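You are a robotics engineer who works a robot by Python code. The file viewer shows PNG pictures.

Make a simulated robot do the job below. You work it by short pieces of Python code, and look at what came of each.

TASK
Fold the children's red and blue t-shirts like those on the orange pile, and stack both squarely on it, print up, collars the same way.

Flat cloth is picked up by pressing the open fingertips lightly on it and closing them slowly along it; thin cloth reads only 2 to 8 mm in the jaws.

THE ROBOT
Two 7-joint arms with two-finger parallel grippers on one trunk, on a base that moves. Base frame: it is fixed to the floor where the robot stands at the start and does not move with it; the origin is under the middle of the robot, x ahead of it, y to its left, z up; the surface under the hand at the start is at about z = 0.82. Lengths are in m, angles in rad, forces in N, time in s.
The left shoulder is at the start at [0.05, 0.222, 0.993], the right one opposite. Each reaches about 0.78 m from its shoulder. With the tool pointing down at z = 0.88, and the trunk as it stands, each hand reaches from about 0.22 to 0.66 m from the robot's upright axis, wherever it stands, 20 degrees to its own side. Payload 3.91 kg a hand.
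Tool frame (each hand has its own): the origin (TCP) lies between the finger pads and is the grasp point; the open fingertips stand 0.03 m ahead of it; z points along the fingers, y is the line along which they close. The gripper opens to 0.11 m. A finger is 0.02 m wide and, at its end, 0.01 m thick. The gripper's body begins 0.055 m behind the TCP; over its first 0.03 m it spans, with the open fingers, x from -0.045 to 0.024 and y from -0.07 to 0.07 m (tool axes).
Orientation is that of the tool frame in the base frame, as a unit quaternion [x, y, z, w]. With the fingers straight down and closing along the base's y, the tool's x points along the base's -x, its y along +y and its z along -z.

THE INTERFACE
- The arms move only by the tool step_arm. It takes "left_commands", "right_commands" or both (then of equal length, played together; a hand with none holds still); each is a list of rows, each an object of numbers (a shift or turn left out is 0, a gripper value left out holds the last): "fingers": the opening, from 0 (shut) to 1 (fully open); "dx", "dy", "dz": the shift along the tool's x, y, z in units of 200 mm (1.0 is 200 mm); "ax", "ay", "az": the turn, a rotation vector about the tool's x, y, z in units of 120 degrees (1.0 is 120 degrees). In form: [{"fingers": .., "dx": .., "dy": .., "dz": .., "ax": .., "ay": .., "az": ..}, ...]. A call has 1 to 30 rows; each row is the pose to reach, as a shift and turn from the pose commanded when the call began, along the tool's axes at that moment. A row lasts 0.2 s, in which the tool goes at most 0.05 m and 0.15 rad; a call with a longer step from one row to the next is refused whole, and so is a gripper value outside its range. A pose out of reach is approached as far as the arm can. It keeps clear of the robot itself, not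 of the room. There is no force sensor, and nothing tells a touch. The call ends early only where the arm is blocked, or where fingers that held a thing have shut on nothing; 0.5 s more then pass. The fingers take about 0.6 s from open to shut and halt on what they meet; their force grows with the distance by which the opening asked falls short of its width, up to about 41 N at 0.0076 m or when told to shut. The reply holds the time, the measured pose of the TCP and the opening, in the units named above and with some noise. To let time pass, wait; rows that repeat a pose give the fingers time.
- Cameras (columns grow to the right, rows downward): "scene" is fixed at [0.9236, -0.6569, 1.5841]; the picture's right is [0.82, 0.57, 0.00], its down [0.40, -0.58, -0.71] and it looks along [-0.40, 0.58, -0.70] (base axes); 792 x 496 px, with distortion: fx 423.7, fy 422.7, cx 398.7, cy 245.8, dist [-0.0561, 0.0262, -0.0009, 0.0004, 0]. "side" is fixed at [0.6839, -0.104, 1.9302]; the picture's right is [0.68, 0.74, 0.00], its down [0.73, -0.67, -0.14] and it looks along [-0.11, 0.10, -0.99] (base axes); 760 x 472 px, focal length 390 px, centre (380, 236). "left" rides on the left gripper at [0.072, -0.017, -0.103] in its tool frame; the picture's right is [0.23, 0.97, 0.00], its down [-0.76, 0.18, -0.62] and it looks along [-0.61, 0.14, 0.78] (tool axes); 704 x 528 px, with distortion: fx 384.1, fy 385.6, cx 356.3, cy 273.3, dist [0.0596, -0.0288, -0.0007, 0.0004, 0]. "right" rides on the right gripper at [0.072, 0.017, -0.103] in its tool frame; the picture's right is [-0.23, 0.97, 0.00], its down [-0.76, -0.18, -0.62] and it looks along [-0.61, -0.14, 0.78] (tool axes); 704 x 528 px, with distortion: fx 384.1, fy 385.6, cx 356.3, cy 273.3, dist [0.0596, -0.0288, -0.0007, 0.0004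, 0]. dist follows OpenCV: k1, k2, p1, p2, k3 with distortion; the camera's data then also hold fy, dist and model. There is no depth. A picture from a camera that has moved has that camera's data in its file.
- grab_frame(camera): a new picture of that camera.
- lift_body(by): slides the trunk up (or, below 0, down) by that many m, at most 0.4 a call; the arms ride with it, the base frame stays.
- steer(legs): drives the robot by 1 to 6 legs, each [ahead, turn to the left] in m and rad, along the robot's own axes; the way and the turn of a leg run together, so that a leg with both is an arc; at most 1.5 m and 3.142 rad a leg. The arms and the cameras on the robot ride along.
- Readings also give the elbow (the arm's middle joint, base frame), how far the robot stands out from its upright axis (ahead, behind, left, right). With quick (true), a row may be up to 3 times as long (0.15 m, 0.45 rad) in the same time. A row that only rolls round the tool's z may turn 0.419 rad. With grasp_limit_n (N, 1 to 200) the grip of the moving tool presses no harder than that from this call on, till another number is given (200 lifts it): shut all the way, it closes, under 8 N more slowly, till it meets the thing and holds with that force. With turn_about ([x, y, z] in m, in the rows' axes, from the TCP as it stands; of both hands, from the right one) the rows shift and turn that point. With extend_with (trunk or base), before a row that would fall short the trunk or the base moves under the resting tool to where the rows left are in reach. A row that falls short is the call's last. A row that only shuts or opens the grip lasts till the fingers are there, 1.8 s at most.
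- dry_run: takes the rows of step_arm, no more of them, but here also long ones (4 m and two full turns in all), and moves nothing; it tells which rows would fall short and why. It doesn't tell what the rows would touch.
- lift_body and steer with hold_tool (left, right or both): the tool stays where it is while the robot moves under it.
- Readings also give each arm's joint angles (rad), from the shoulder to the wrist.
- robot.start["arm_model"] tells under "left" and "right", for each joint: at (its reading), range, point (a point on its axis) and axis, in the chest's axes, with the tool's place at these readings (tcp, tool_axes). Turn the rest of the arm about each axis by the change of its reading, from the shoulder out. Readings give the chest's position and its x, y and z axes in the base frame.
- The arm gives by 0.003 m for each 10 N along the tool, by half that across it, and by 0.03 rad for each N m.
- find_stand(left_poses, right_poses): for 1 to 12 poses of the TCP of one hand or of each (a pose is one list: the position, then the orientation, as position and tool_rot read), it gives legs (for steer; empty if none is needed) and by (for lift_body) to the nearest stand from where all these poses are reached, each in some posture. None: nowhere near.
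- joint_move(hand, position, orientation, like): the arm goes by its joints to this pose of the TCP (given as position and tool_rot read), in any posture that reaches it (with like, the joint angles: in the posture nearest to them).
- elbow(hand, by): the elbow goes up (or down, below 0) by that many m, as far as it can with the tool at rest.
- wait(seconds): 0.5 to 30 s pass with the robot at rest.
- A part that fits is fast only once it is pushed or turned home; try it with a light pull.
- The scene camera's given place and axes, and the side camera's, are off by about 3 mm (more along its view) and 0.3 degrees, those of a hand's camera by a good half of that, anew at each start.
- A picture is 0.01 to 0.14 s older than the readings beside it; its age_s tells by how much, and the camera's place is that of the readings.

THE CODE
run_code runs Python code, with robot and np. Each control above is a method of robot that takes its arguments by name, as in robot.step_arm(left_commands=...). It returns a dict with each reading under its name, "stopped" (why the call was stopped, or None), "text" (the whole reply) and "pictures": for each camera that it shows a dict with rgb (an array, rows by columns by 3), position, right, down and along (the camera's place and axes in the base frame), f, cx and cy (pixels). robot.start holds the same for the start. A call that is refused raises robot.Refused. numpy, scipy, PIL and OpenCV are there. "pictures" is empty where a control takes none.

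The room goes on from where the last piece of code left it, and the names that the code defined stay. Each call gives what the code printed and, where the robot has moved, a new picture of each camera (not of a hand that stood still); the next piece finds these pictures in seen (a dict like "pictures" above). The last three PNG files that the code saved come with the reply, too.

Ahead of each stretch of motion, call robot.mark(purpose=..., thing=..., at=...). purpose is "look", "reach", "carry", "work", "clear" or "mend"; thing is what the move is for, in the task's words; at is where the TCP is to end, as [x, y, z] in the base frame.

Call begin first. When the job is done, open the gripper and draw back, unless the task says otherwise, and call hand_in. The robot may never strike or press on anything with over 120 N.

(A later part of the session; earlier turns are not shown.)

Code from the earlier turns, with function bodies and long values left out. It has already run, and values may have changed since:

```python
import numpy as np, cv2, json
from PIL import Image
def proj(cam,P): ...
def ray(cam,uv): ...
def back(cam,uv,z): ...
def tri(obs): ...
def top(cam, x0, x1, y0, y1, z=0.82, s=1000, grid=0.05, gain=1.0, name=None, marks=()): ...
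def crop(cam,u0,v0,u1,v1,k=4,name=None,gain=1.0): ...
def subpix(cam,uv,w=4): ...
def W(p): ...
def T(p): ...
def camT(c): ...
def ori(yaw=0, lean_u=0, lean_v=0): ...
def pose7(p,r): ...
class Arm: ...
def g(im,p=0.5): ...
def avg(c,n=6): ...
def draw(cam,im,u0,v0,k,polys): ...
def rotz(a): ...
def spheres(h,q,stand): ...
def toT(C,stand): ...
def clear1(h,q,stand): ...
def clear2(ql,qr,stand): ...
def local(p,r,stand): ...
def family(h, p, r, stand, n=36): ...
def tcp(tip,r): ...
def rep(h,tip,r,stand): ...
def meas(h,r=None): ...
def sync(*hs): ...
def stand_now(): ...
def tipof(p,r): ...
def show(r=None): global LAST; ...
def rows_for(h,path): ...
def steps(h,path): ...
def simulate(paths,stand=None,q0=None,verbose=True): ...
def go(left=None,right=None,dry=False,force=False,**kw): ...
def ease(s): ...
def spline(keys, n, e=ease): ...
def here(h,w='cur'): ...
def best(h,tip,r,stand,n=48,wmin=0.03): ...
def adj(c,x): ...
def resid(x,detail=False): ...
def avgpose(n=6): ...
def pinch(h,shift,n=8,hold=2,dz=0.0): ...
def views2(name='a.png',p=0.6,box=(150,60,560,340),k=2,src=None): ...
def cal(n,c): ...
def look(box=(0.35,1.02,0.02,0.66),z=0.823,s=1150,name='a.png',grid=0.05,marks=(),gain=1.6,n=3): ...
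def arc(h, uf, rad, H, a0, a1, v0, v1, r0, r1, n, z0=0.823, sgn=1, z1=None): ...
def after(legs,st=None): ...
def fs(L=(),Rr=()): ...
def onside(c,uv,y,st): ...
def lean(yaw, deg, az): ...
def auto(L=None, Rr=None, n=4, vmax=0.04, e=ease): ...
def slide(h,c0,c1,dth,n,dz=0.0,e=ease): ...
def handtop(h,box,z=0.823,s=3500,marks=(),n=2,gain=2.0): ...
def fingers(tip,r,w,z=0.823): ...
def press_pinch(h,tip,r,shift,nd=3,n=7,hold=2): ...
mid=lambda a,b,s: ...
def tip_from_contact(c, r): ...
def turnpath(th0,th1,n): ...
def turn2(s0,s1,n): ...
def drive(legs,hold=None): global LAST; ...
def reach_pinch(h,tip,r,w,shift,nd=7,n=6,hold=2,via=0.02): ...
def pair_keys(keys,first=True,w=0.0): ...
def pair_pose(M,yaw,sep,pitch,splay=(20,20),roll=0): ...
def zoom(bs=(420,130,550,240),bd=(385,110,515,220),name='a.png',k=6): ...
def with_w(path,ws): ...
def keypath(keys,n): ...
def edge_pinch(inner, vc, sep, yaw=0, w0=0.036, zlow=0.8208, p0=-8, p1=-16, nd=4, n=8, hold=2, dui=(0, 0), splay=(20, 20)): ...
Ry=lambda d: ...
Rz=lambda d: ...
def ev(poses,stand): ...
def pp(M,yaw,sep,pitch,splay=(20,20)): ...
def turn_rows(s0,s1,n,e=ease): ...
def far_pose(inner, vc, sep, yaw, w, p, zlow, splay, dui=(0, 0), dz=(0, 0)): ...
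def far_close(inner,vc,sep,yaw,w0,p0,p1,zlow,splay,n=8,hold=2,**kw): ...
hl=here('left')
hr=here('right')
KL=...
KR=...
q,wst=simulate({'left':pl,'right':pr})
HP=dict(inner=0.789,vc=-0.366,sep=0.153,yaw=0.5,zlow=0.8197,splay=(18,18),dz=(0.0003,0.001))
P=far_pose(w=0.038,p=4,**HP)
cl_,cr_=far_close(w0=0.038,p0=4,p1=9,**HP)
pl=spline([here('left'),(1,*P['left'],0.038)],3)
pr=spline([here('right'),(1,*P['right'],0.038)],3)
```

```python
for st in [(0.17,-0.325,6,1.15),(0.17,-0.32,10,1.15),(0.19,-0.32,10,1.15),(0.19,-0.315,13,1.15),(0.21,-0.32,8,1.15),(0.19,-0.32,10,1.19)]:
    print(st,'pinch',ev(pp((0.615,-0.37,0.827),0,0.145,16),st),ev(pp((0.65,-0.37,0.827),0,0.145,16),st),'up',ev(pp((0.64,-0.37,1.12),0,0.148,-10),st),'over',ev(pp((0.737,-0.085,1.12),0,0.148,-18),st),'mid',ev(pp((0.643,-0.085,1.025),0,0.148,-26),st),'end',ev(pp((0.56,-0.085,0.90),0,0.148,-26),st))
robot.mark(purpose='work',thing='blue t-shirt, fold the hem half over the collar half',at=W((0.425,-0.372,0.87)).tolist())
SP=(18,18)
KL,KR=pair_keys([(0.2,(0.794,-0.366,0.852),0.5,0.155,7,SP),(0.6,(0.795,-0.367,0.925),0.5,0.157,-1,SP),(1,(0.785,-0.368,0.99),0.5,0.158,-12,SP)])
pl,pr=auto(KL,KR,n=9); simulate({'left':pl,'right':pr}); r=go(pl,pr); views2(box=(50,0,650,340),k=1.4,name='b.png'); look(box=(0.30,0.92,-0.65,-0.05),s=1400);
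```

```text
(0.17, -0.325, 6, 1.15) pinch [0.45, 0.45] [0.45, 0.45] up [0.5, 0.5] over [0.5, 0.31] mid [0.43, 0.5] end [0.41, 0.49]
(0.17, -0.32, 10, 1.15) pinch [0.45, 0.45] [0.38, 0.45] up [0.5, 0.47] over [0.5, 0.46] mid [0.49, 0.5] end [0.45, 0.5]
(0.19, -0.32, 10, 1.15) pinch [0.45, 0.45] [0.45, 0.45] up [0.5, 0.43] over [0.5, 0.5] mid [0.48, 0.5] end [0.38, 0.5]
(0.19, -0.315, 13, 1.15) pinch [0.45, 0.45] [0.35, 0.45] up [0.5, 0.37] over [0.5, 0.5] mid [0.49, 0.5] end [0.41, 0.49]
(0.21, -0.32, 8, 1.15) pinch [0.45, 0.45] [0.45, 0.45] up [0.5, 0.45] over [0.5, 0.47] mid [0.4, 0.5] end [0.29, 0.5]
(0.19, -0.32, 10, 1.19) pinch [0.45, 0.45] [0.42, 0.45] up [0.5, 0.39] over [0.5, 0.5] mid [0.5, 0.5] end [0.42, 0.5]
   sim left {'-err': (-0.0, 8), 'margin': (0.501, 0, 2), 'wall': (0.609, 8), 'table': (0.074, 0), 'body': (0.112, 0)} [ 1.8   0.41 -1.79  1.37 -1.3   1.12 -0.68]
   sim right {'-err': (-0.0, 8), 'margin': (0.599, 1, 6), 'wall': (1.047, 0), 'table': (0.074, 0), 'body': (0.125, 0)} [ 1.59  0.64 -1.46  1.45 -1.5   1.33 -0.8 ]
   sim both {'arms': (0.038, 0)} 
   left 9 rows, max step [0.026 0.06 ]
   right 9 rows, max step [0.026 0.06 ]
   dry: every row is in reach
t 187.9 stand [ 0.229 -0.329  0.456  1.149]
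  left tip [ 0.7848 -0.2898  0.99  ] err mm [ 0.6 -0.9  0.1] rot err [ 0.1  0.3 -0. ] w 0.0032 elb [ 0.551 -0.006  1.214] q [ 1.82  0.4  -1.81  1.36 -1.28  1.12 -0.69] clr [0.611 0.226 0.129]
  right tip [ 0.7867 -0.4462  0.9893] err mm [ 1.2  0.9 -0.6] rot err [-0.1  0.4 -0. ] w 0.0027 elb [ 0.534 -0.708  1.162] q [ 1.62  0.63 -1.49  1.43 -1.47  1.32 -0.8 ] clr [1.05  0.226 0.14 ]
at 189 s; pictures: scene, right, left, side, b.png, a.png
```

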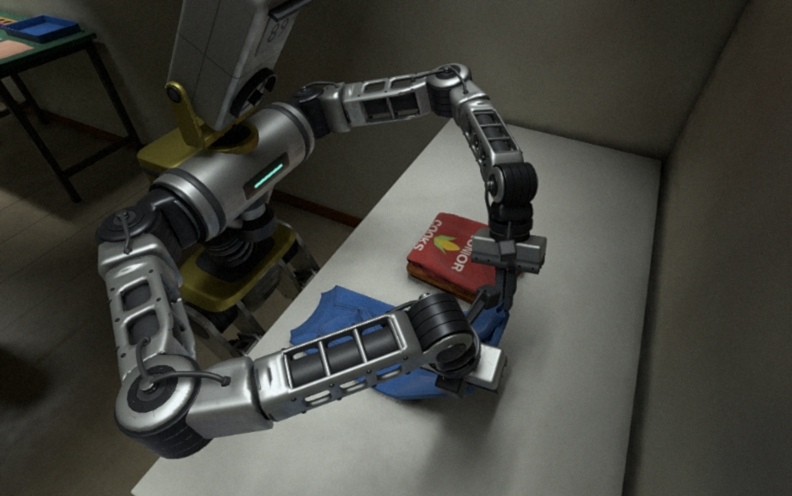

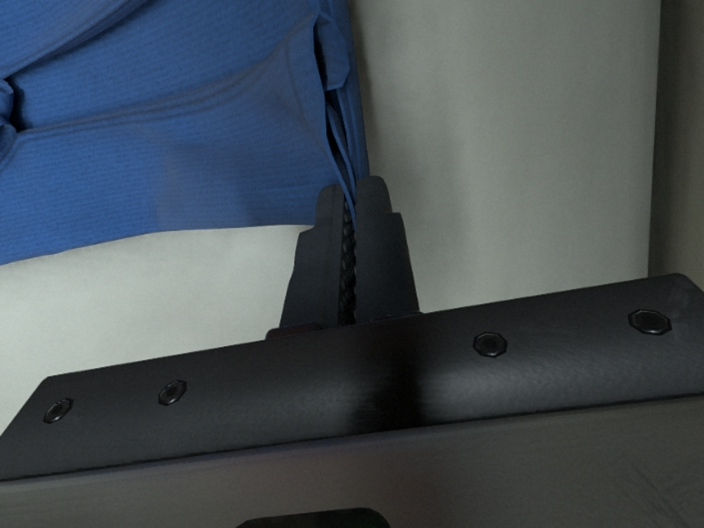

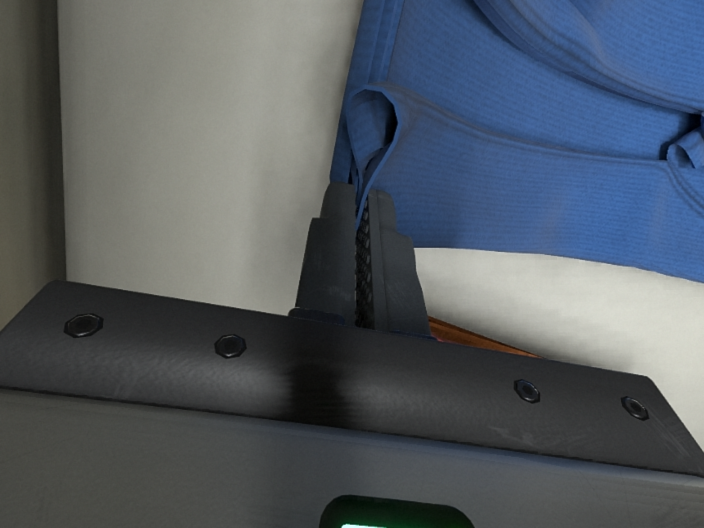

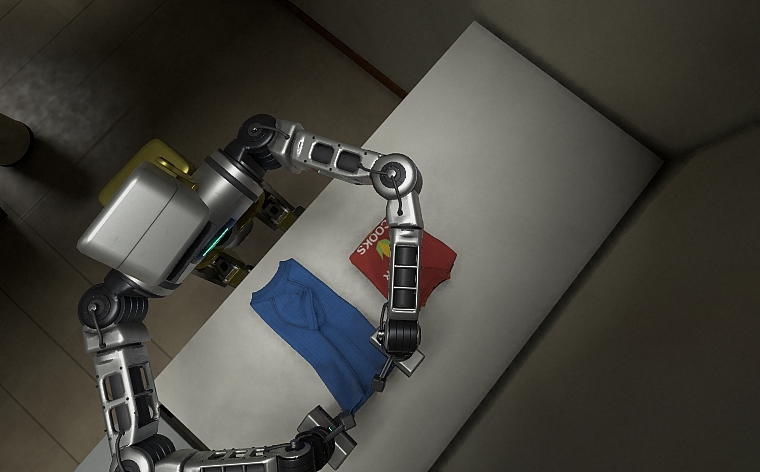

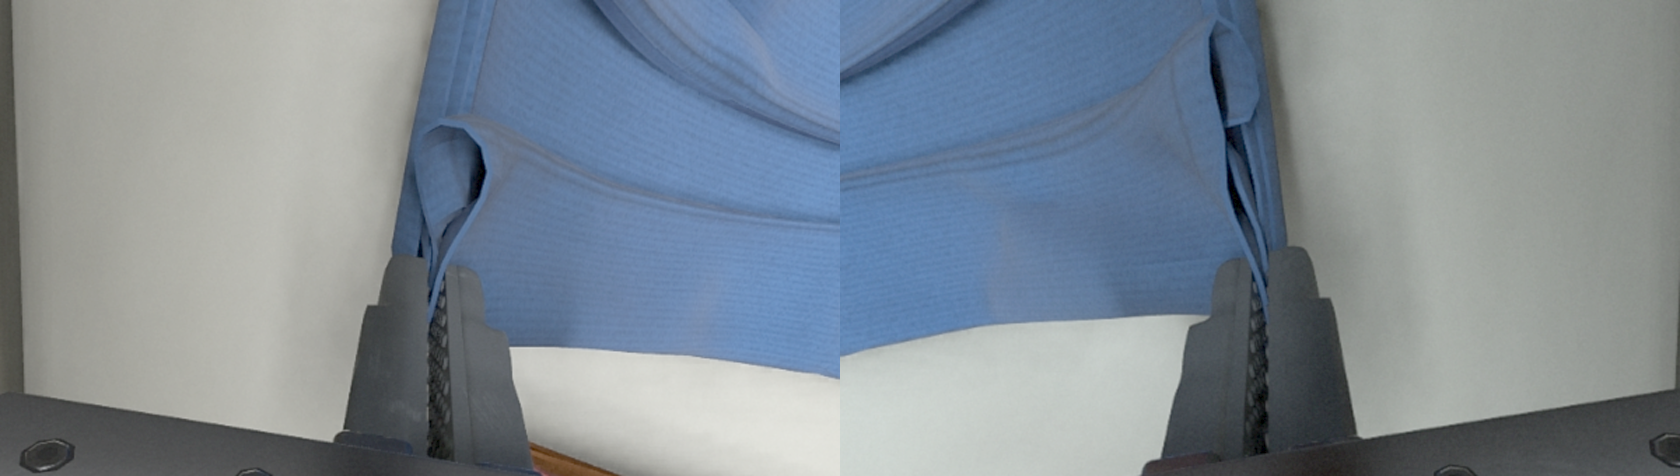

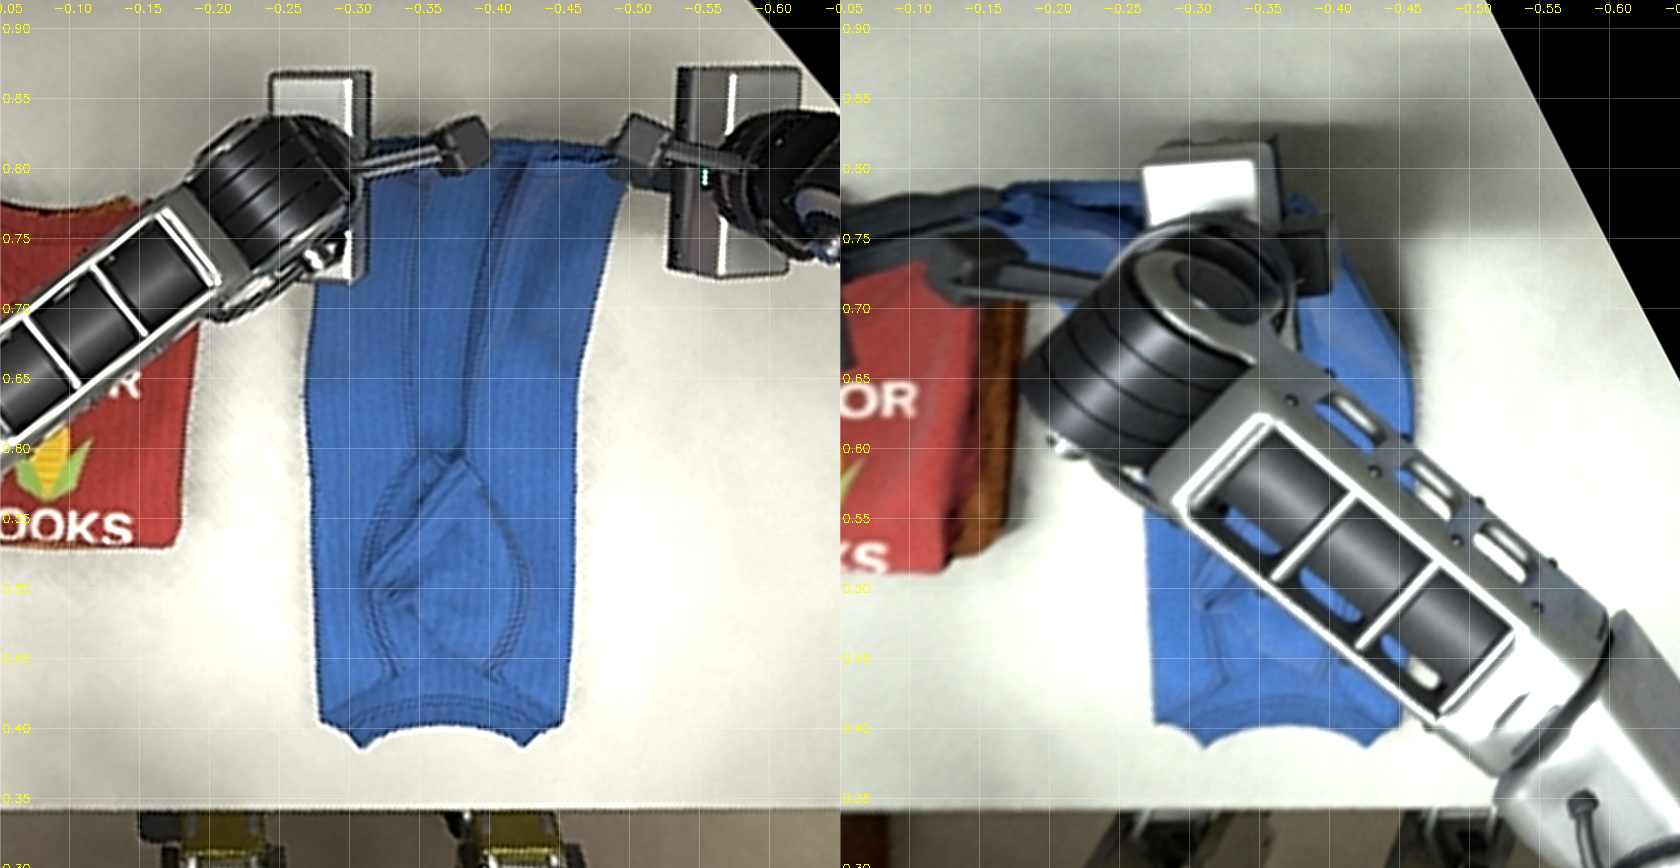

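```python
r=drive([(-0.185,0)]); views2(box=(50,0,650,340),k=1.4,name='b.png'); look(box=(0.33,0.80,-0.65,-0.05),s=1400); zoom(bs=(270,250,450,430),bd=(235,235,415,415),name='c.png',k=5)
```

```text
t 192.8 stand [ 0.049 -0.331  0.45   1.149]
  left tip [ 0.6047 -0.2909  0.9902] err mm [0. 0. 0.] rot err [-0.   0.2  0. ] w 0.0032 elb [ 0.371 -0.008  1.214] q [ 1.82  0.4  -1.81  1.36 -1.28  1.12 -0.69] clr [0.612 0.226 0.129]
  right tip [ 0.6067 -0.4476  0.9892] err mm [0. 0. 0.] rot err [-0.2  0.5 -0. ] w 0.0027 elb [ 0.354 -0.709  1.162] q [ 1.62  0.63 -1.49  1.43 -1.47  1.32 -0.8 ] clr [1.051 0.226 0.14 ]
at 193 s; pictures: scene, right, left, side, b.png, a.png, c.png
```

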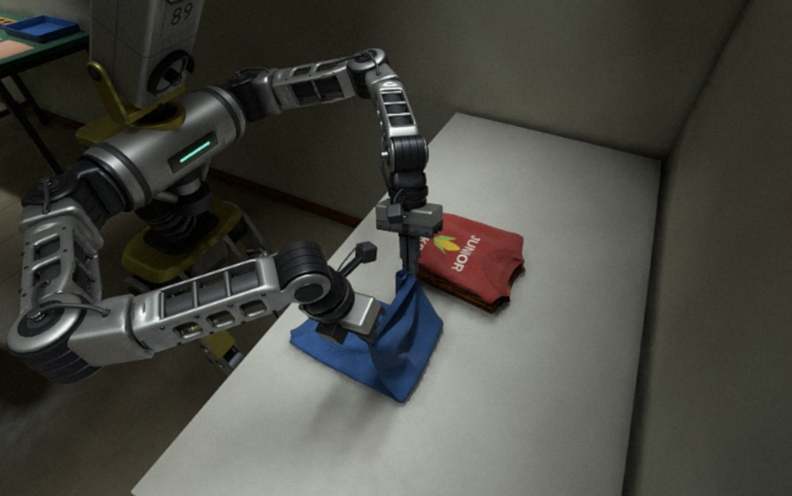

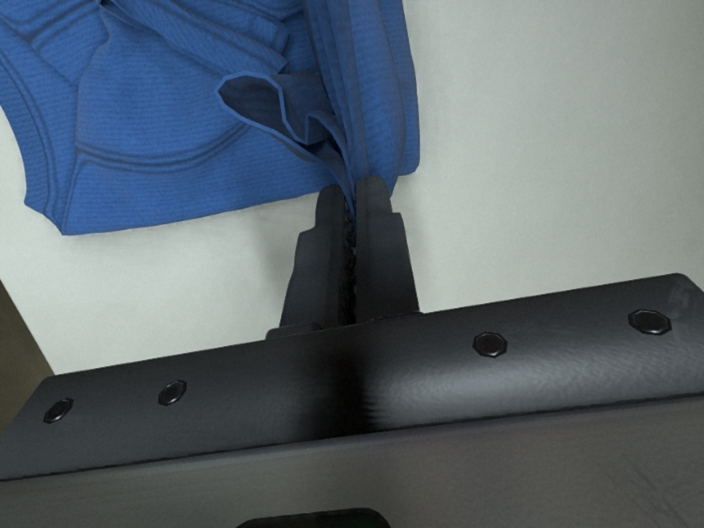

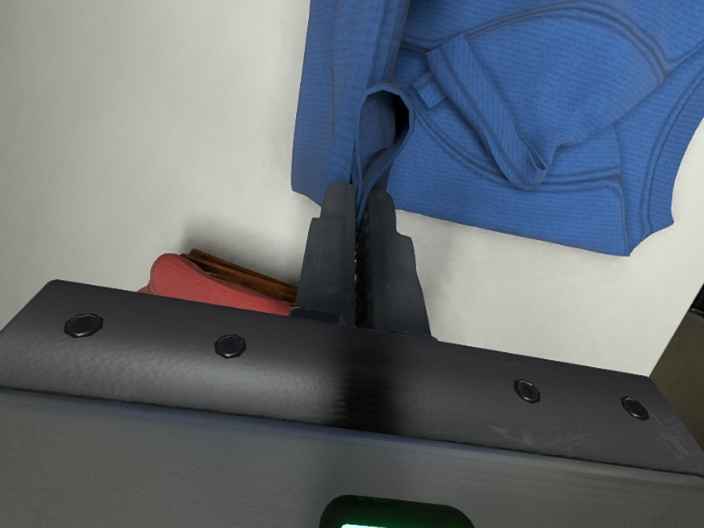

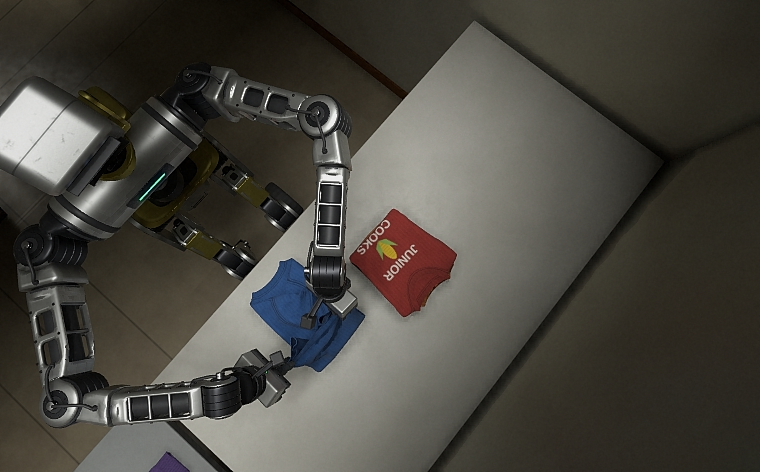

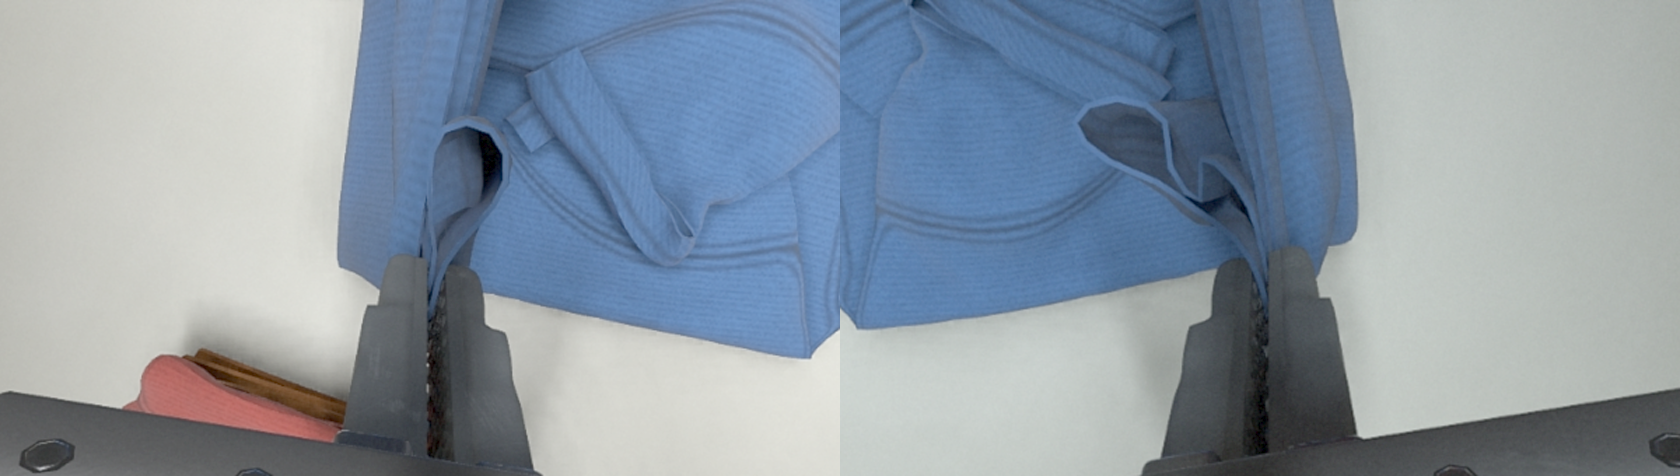

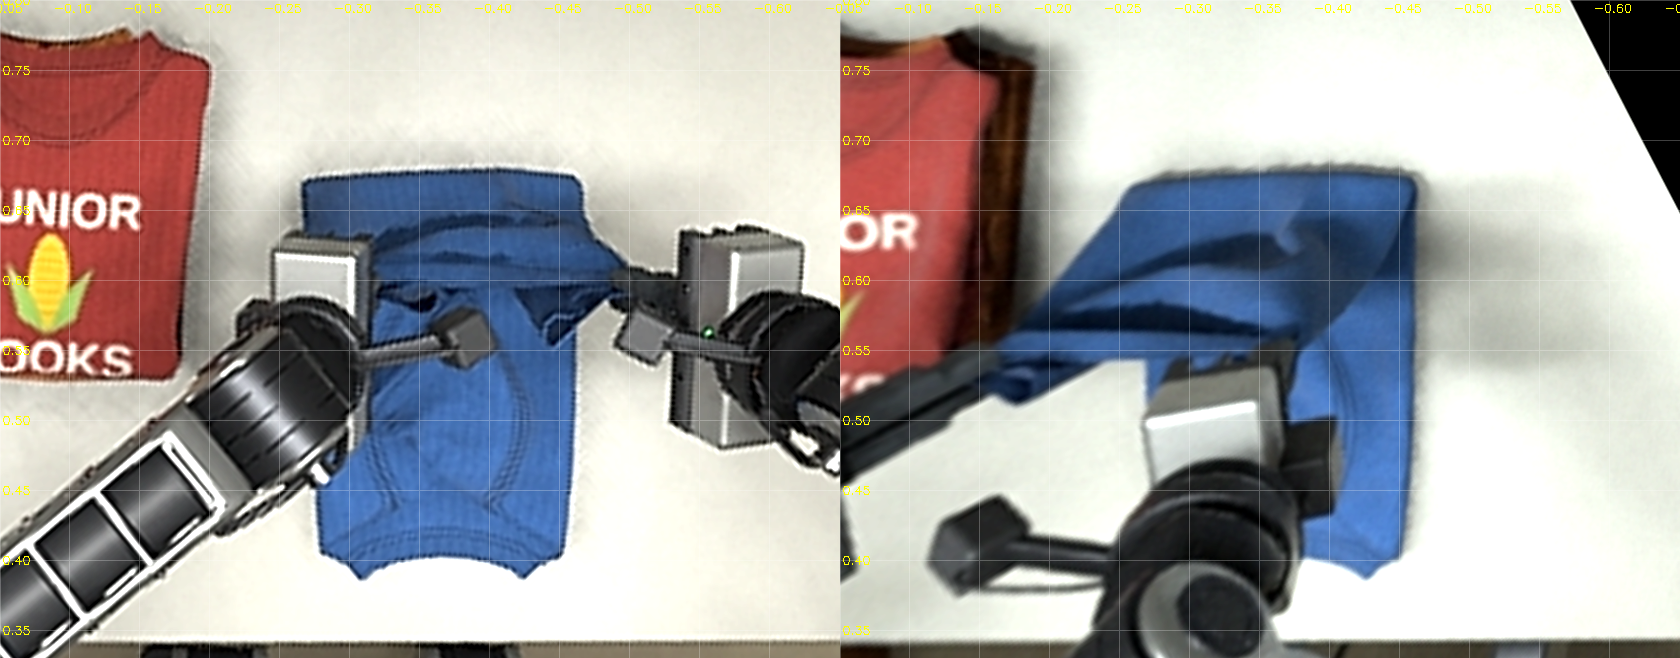

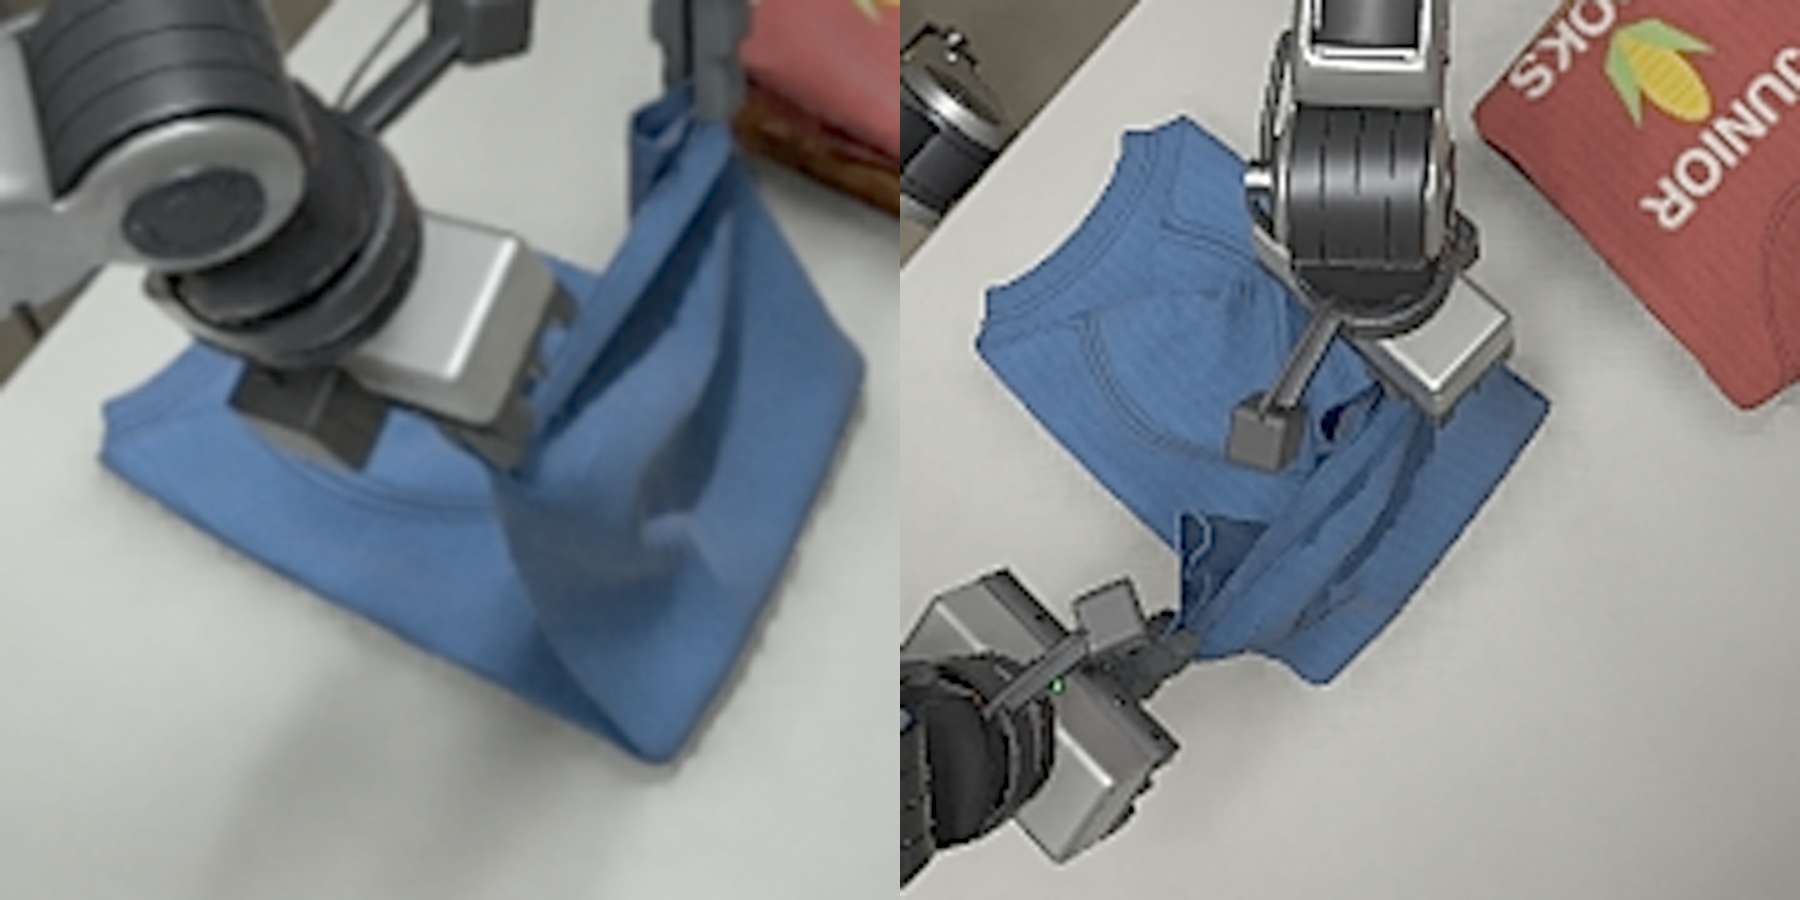

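```python
KL,KR=pair_keys([(0.33,(0.535,-0.367,0.958),0.3,0.158,-18,SP),(0.68,(0.470,-0.366,0.900),0,0.161,-23,SP),(1,(0.432,-0.365,0.845),0,0.167,-25,SP)])
pl,pr=auto(KL,KR,n=12); simulate({'left':pl,'right':pr}); r=go(pl,pr)
views2(box=(50,0,650,340),k=1.4,name='b.png'); look(box=(0.33,0.80,-0.65,-0.05),s=1400,z=0.83); zoom(bs=(270,250,450,430),bd=(235,235,415,415),name='c.png',k=5)
```

```text
sim left {'-err': (-0.0, 11), 'margin': (0.272, 11, 4), 'wall': (0.557, 9), 'table': (0.064, 11), 'body': (0.131, 0)} [ 1.65  0.6  -2.11  2.24 -2.41  0.93  0.34]
   sim right {'-err': (-0.0, 11), 'margin': (0.193, 11, 4), 'wall': (1.05, 3), 'table': (0.064, 11), 'body': (0.142, 0)} [ 1.28  0.99 -1.74  2.32 -2.38  1.01 -0.1 ]
   sim both {'arms': (0.041, 0)} 
   left 12 rows, max step [0.027 0.03 ]
   right 12 rows, max step [0.028 0.03 ]
   dry: every row is in reach
t 196.5 stand [ 0.049 -0.331  0.45   1.149]
  left tip [ 0.4303 -0.2821  0.8464] err mm [-1.4 -0.5  1.5] rot err [-0.1  0.6 -0.1] w 0.0032 elb [0.351 0.048 1.158] q [ 1.65  0.6  -2.1   2.24 -2.39  0.93  0.31] clr [0.556 0.066 0.139]
  right tip [ 0.4314 -0.4485  0.8459] err mm [-0.3  0.   1. ] rot err [-0.1  0.6 -0. ] w 0.0027 elb [ 0.273 -0.789  1.096] q [ 1.29  0.99 -1.73  2.32 -2.36  1.02 -0.11] clr [1.052 0.066 0.148]
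at 197 s; pictures: scene, right, left, side, b.png, a.png, c.png
```

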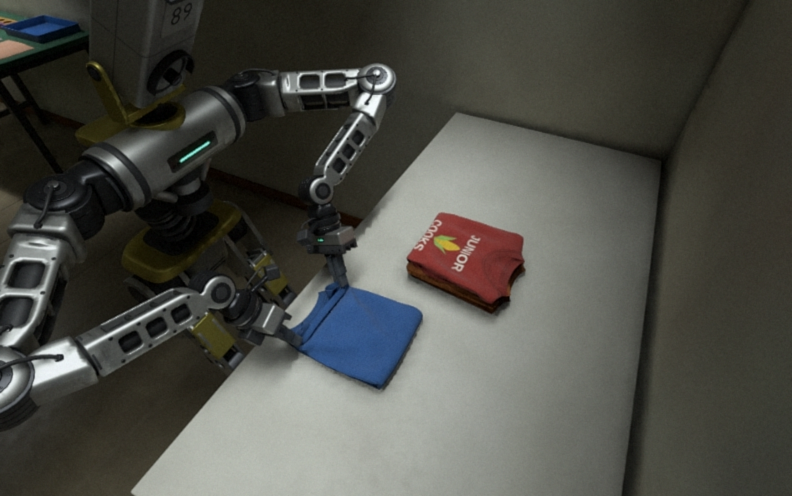

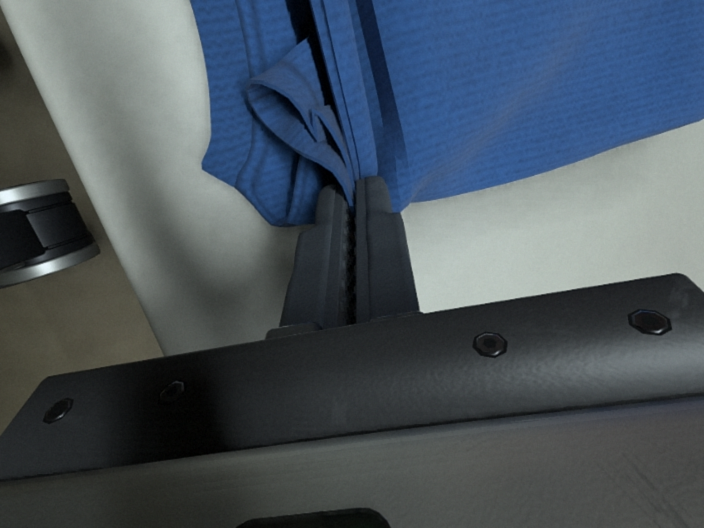

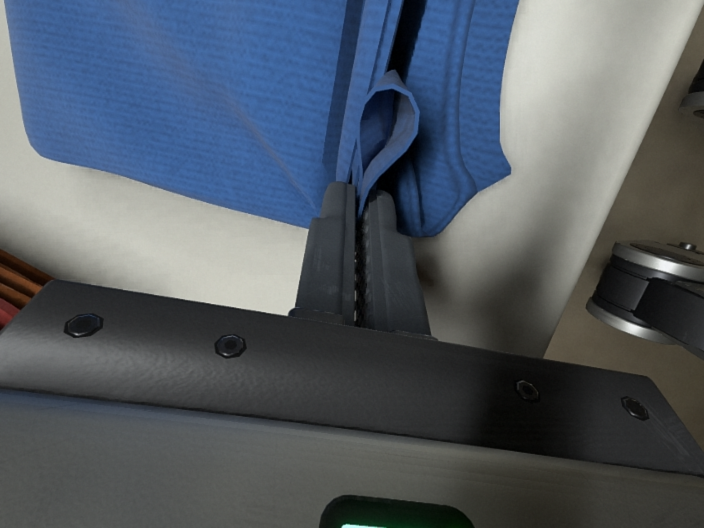

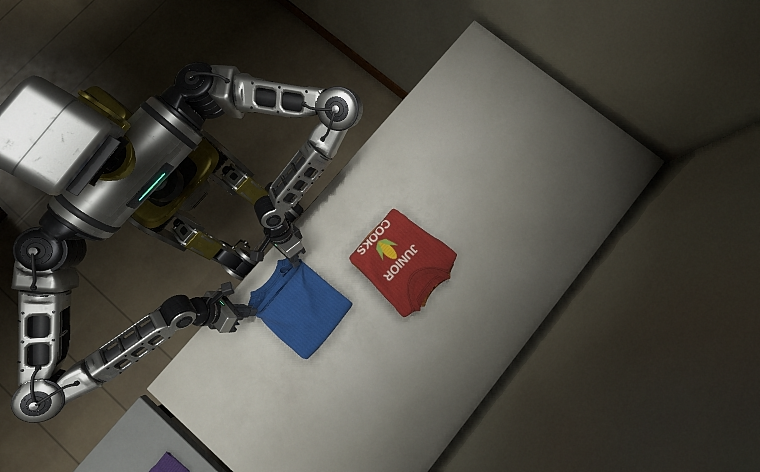

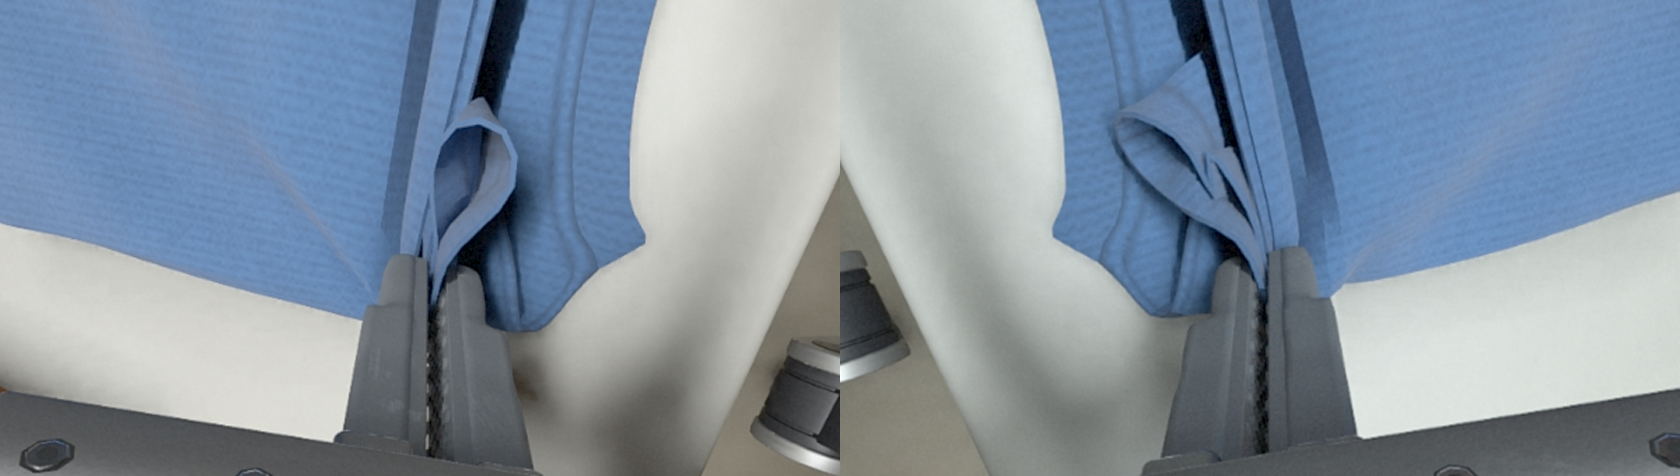

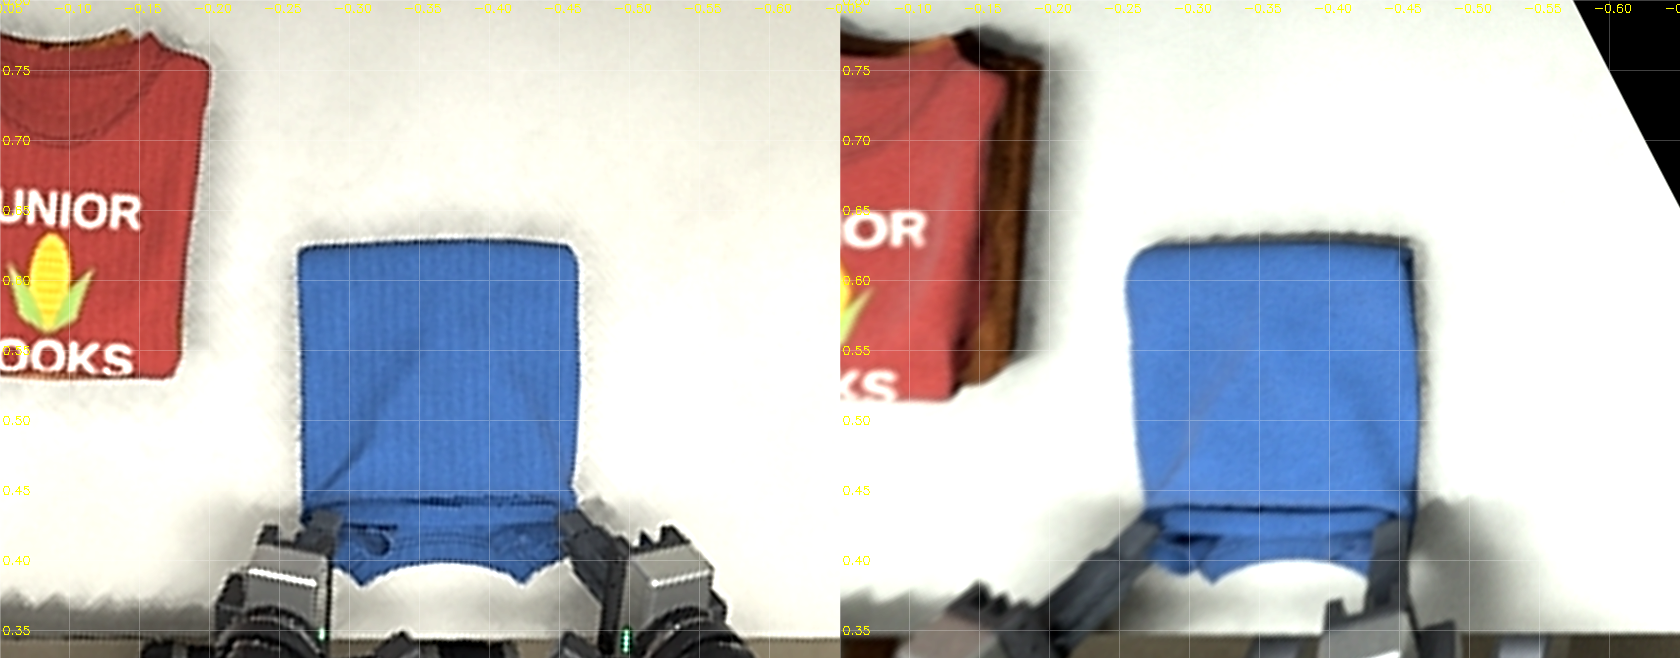

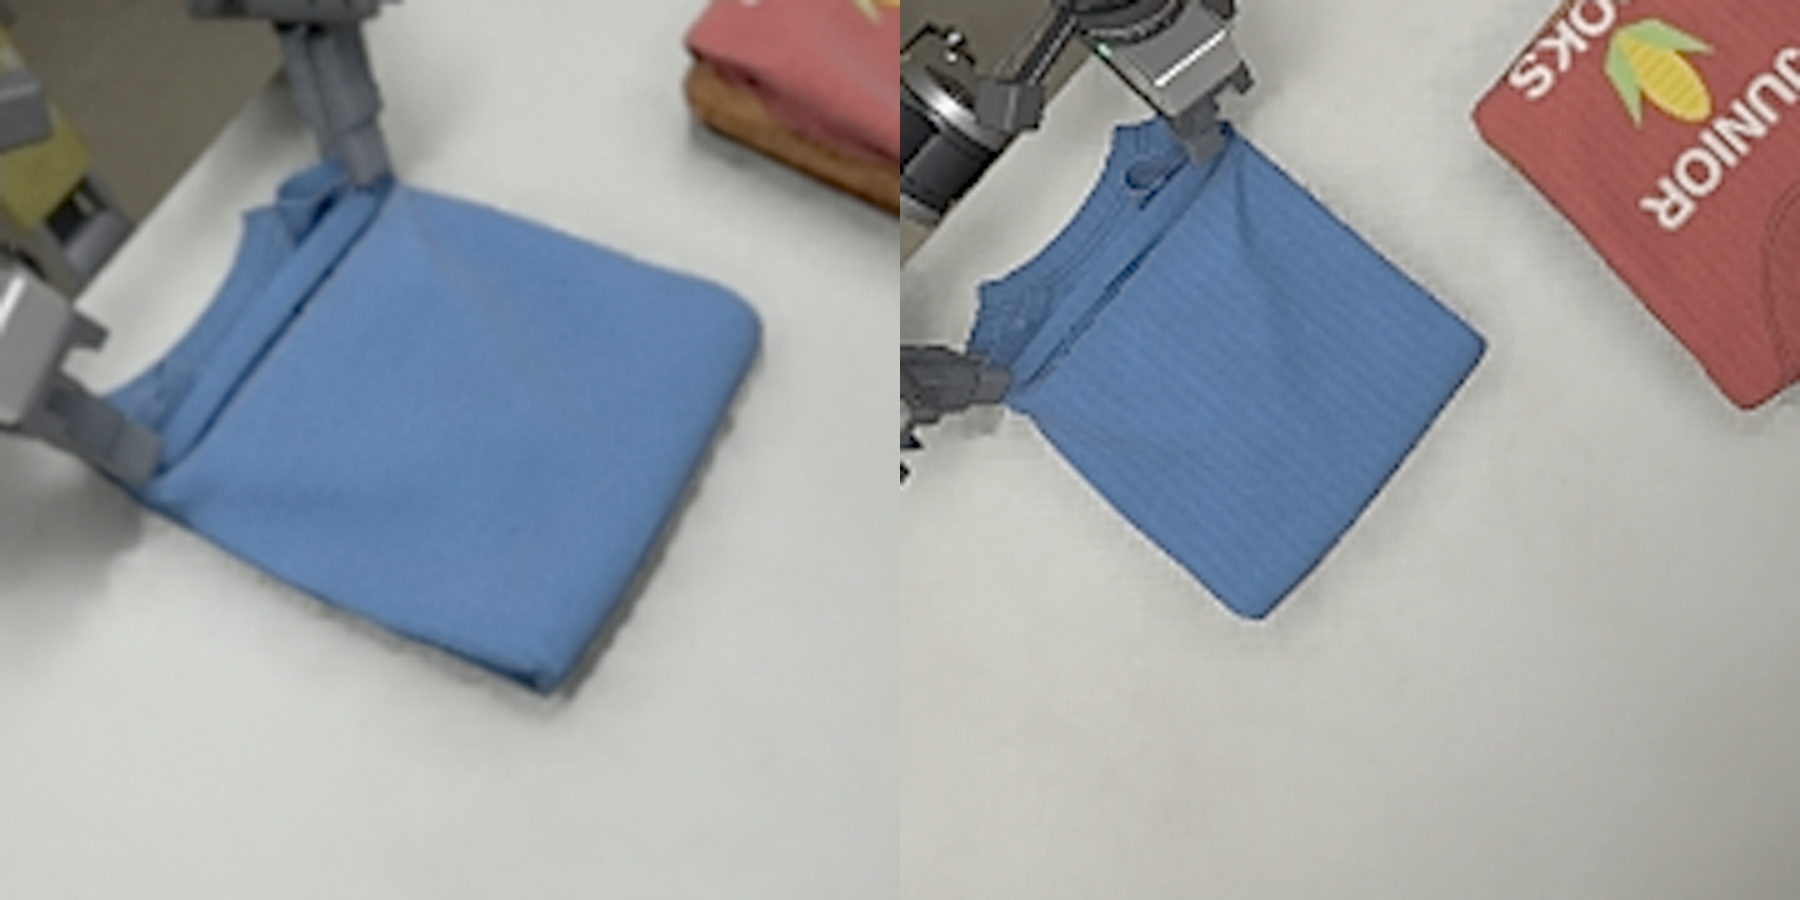

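```python
robot.mark(purpose='clear',thing='blue t-shirt, hem',at=W((0.39,-0.365,0.91)).tolist())
KL,KR=pair_keys([(0.2,(0.428,-0.365,0.844),0,0.167,-22,SP),(0.45,(0.413,-0.365,0.842),0,0.166,-17,SP),(0.8,(0.385,-0.365,0.841),0,0.165,-6,SP),(1,(0.383,-0.365,0.875),0,0.165,-2,SP)])
n=10; ws=[0.013,0.013,0.013,0.013,0.017,0.017,0.021,0.021,0.025,0.028]
pl=with_w(spline(KL,n,e=lambda s:s),ws); pr=with_w(spline(KR,n,e=lambda s:s),ws)
simulate({'left':pl,'right':pr}); r=go(pl,pr)
views2(box=(0,0,704,340),k=1.3,name='b.png'); look(box=(0.33,0.70,-0.55,-0.15),s=2000,z=0.83,grid=0.02); zoom(bs=(270,260,450,410),bd=(235,235,385,385),name='c.png',k=5)
```

```text
sim left {'-err': (-0.0, 9), 'margin': (0.282, 0, 4), 'wall': (0.554, 9), 'table': (0.066, 0), 'body': (0.139, 7)} [ 1.79  0.61 -2.05  2.19 -1.65  0.86 -0.03]
   sim right {'-err': (-0.0, 9), 'margin': (0.204, 0, 4), 'wall': (1.052, 9), 'table': (0.066, 0), 'body': (0.151, 0)} [ 1.43  0.98 -1.67  2.26 -1.72  1.14 -0.28]
   sim both {'arms': (0.049, 6)} 
   left 10 rows, max step [0.023 0.055]
   right 10 rows, max step [0.023 0.055]
   dry: every row is in reach
t 199.6 stand [ 0.049 -0.331  0.45   1.149]
  left tip [ 0.3833 -0.2825  0.8753] err mm [ 0.5 -0.   0.3] rot err [ 0.1  0.4 -0. ] w 0.0282 elb [0.345 0.05  1.193] q [ 1.78  0.61 -2.04  2.18 -1.64  0.87 -0.04] clr [0.553 0.121 0.14 ]
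  right tip [ 0.3828 -0.4477  0.877 ] err mm [-0.1 -0.   2.1] rot err [-0.2  0.3 -0.2] w 0.0277 elb [ 0.284 -0.787  1.118] q [ 1.41  0.98 -1.64  2.26 -1.71  1.17 -0.28] clr [1.051 0.123 0.153]
at 200 s; pictures: scene, right, left, side, b.png, a.png, c.png
```

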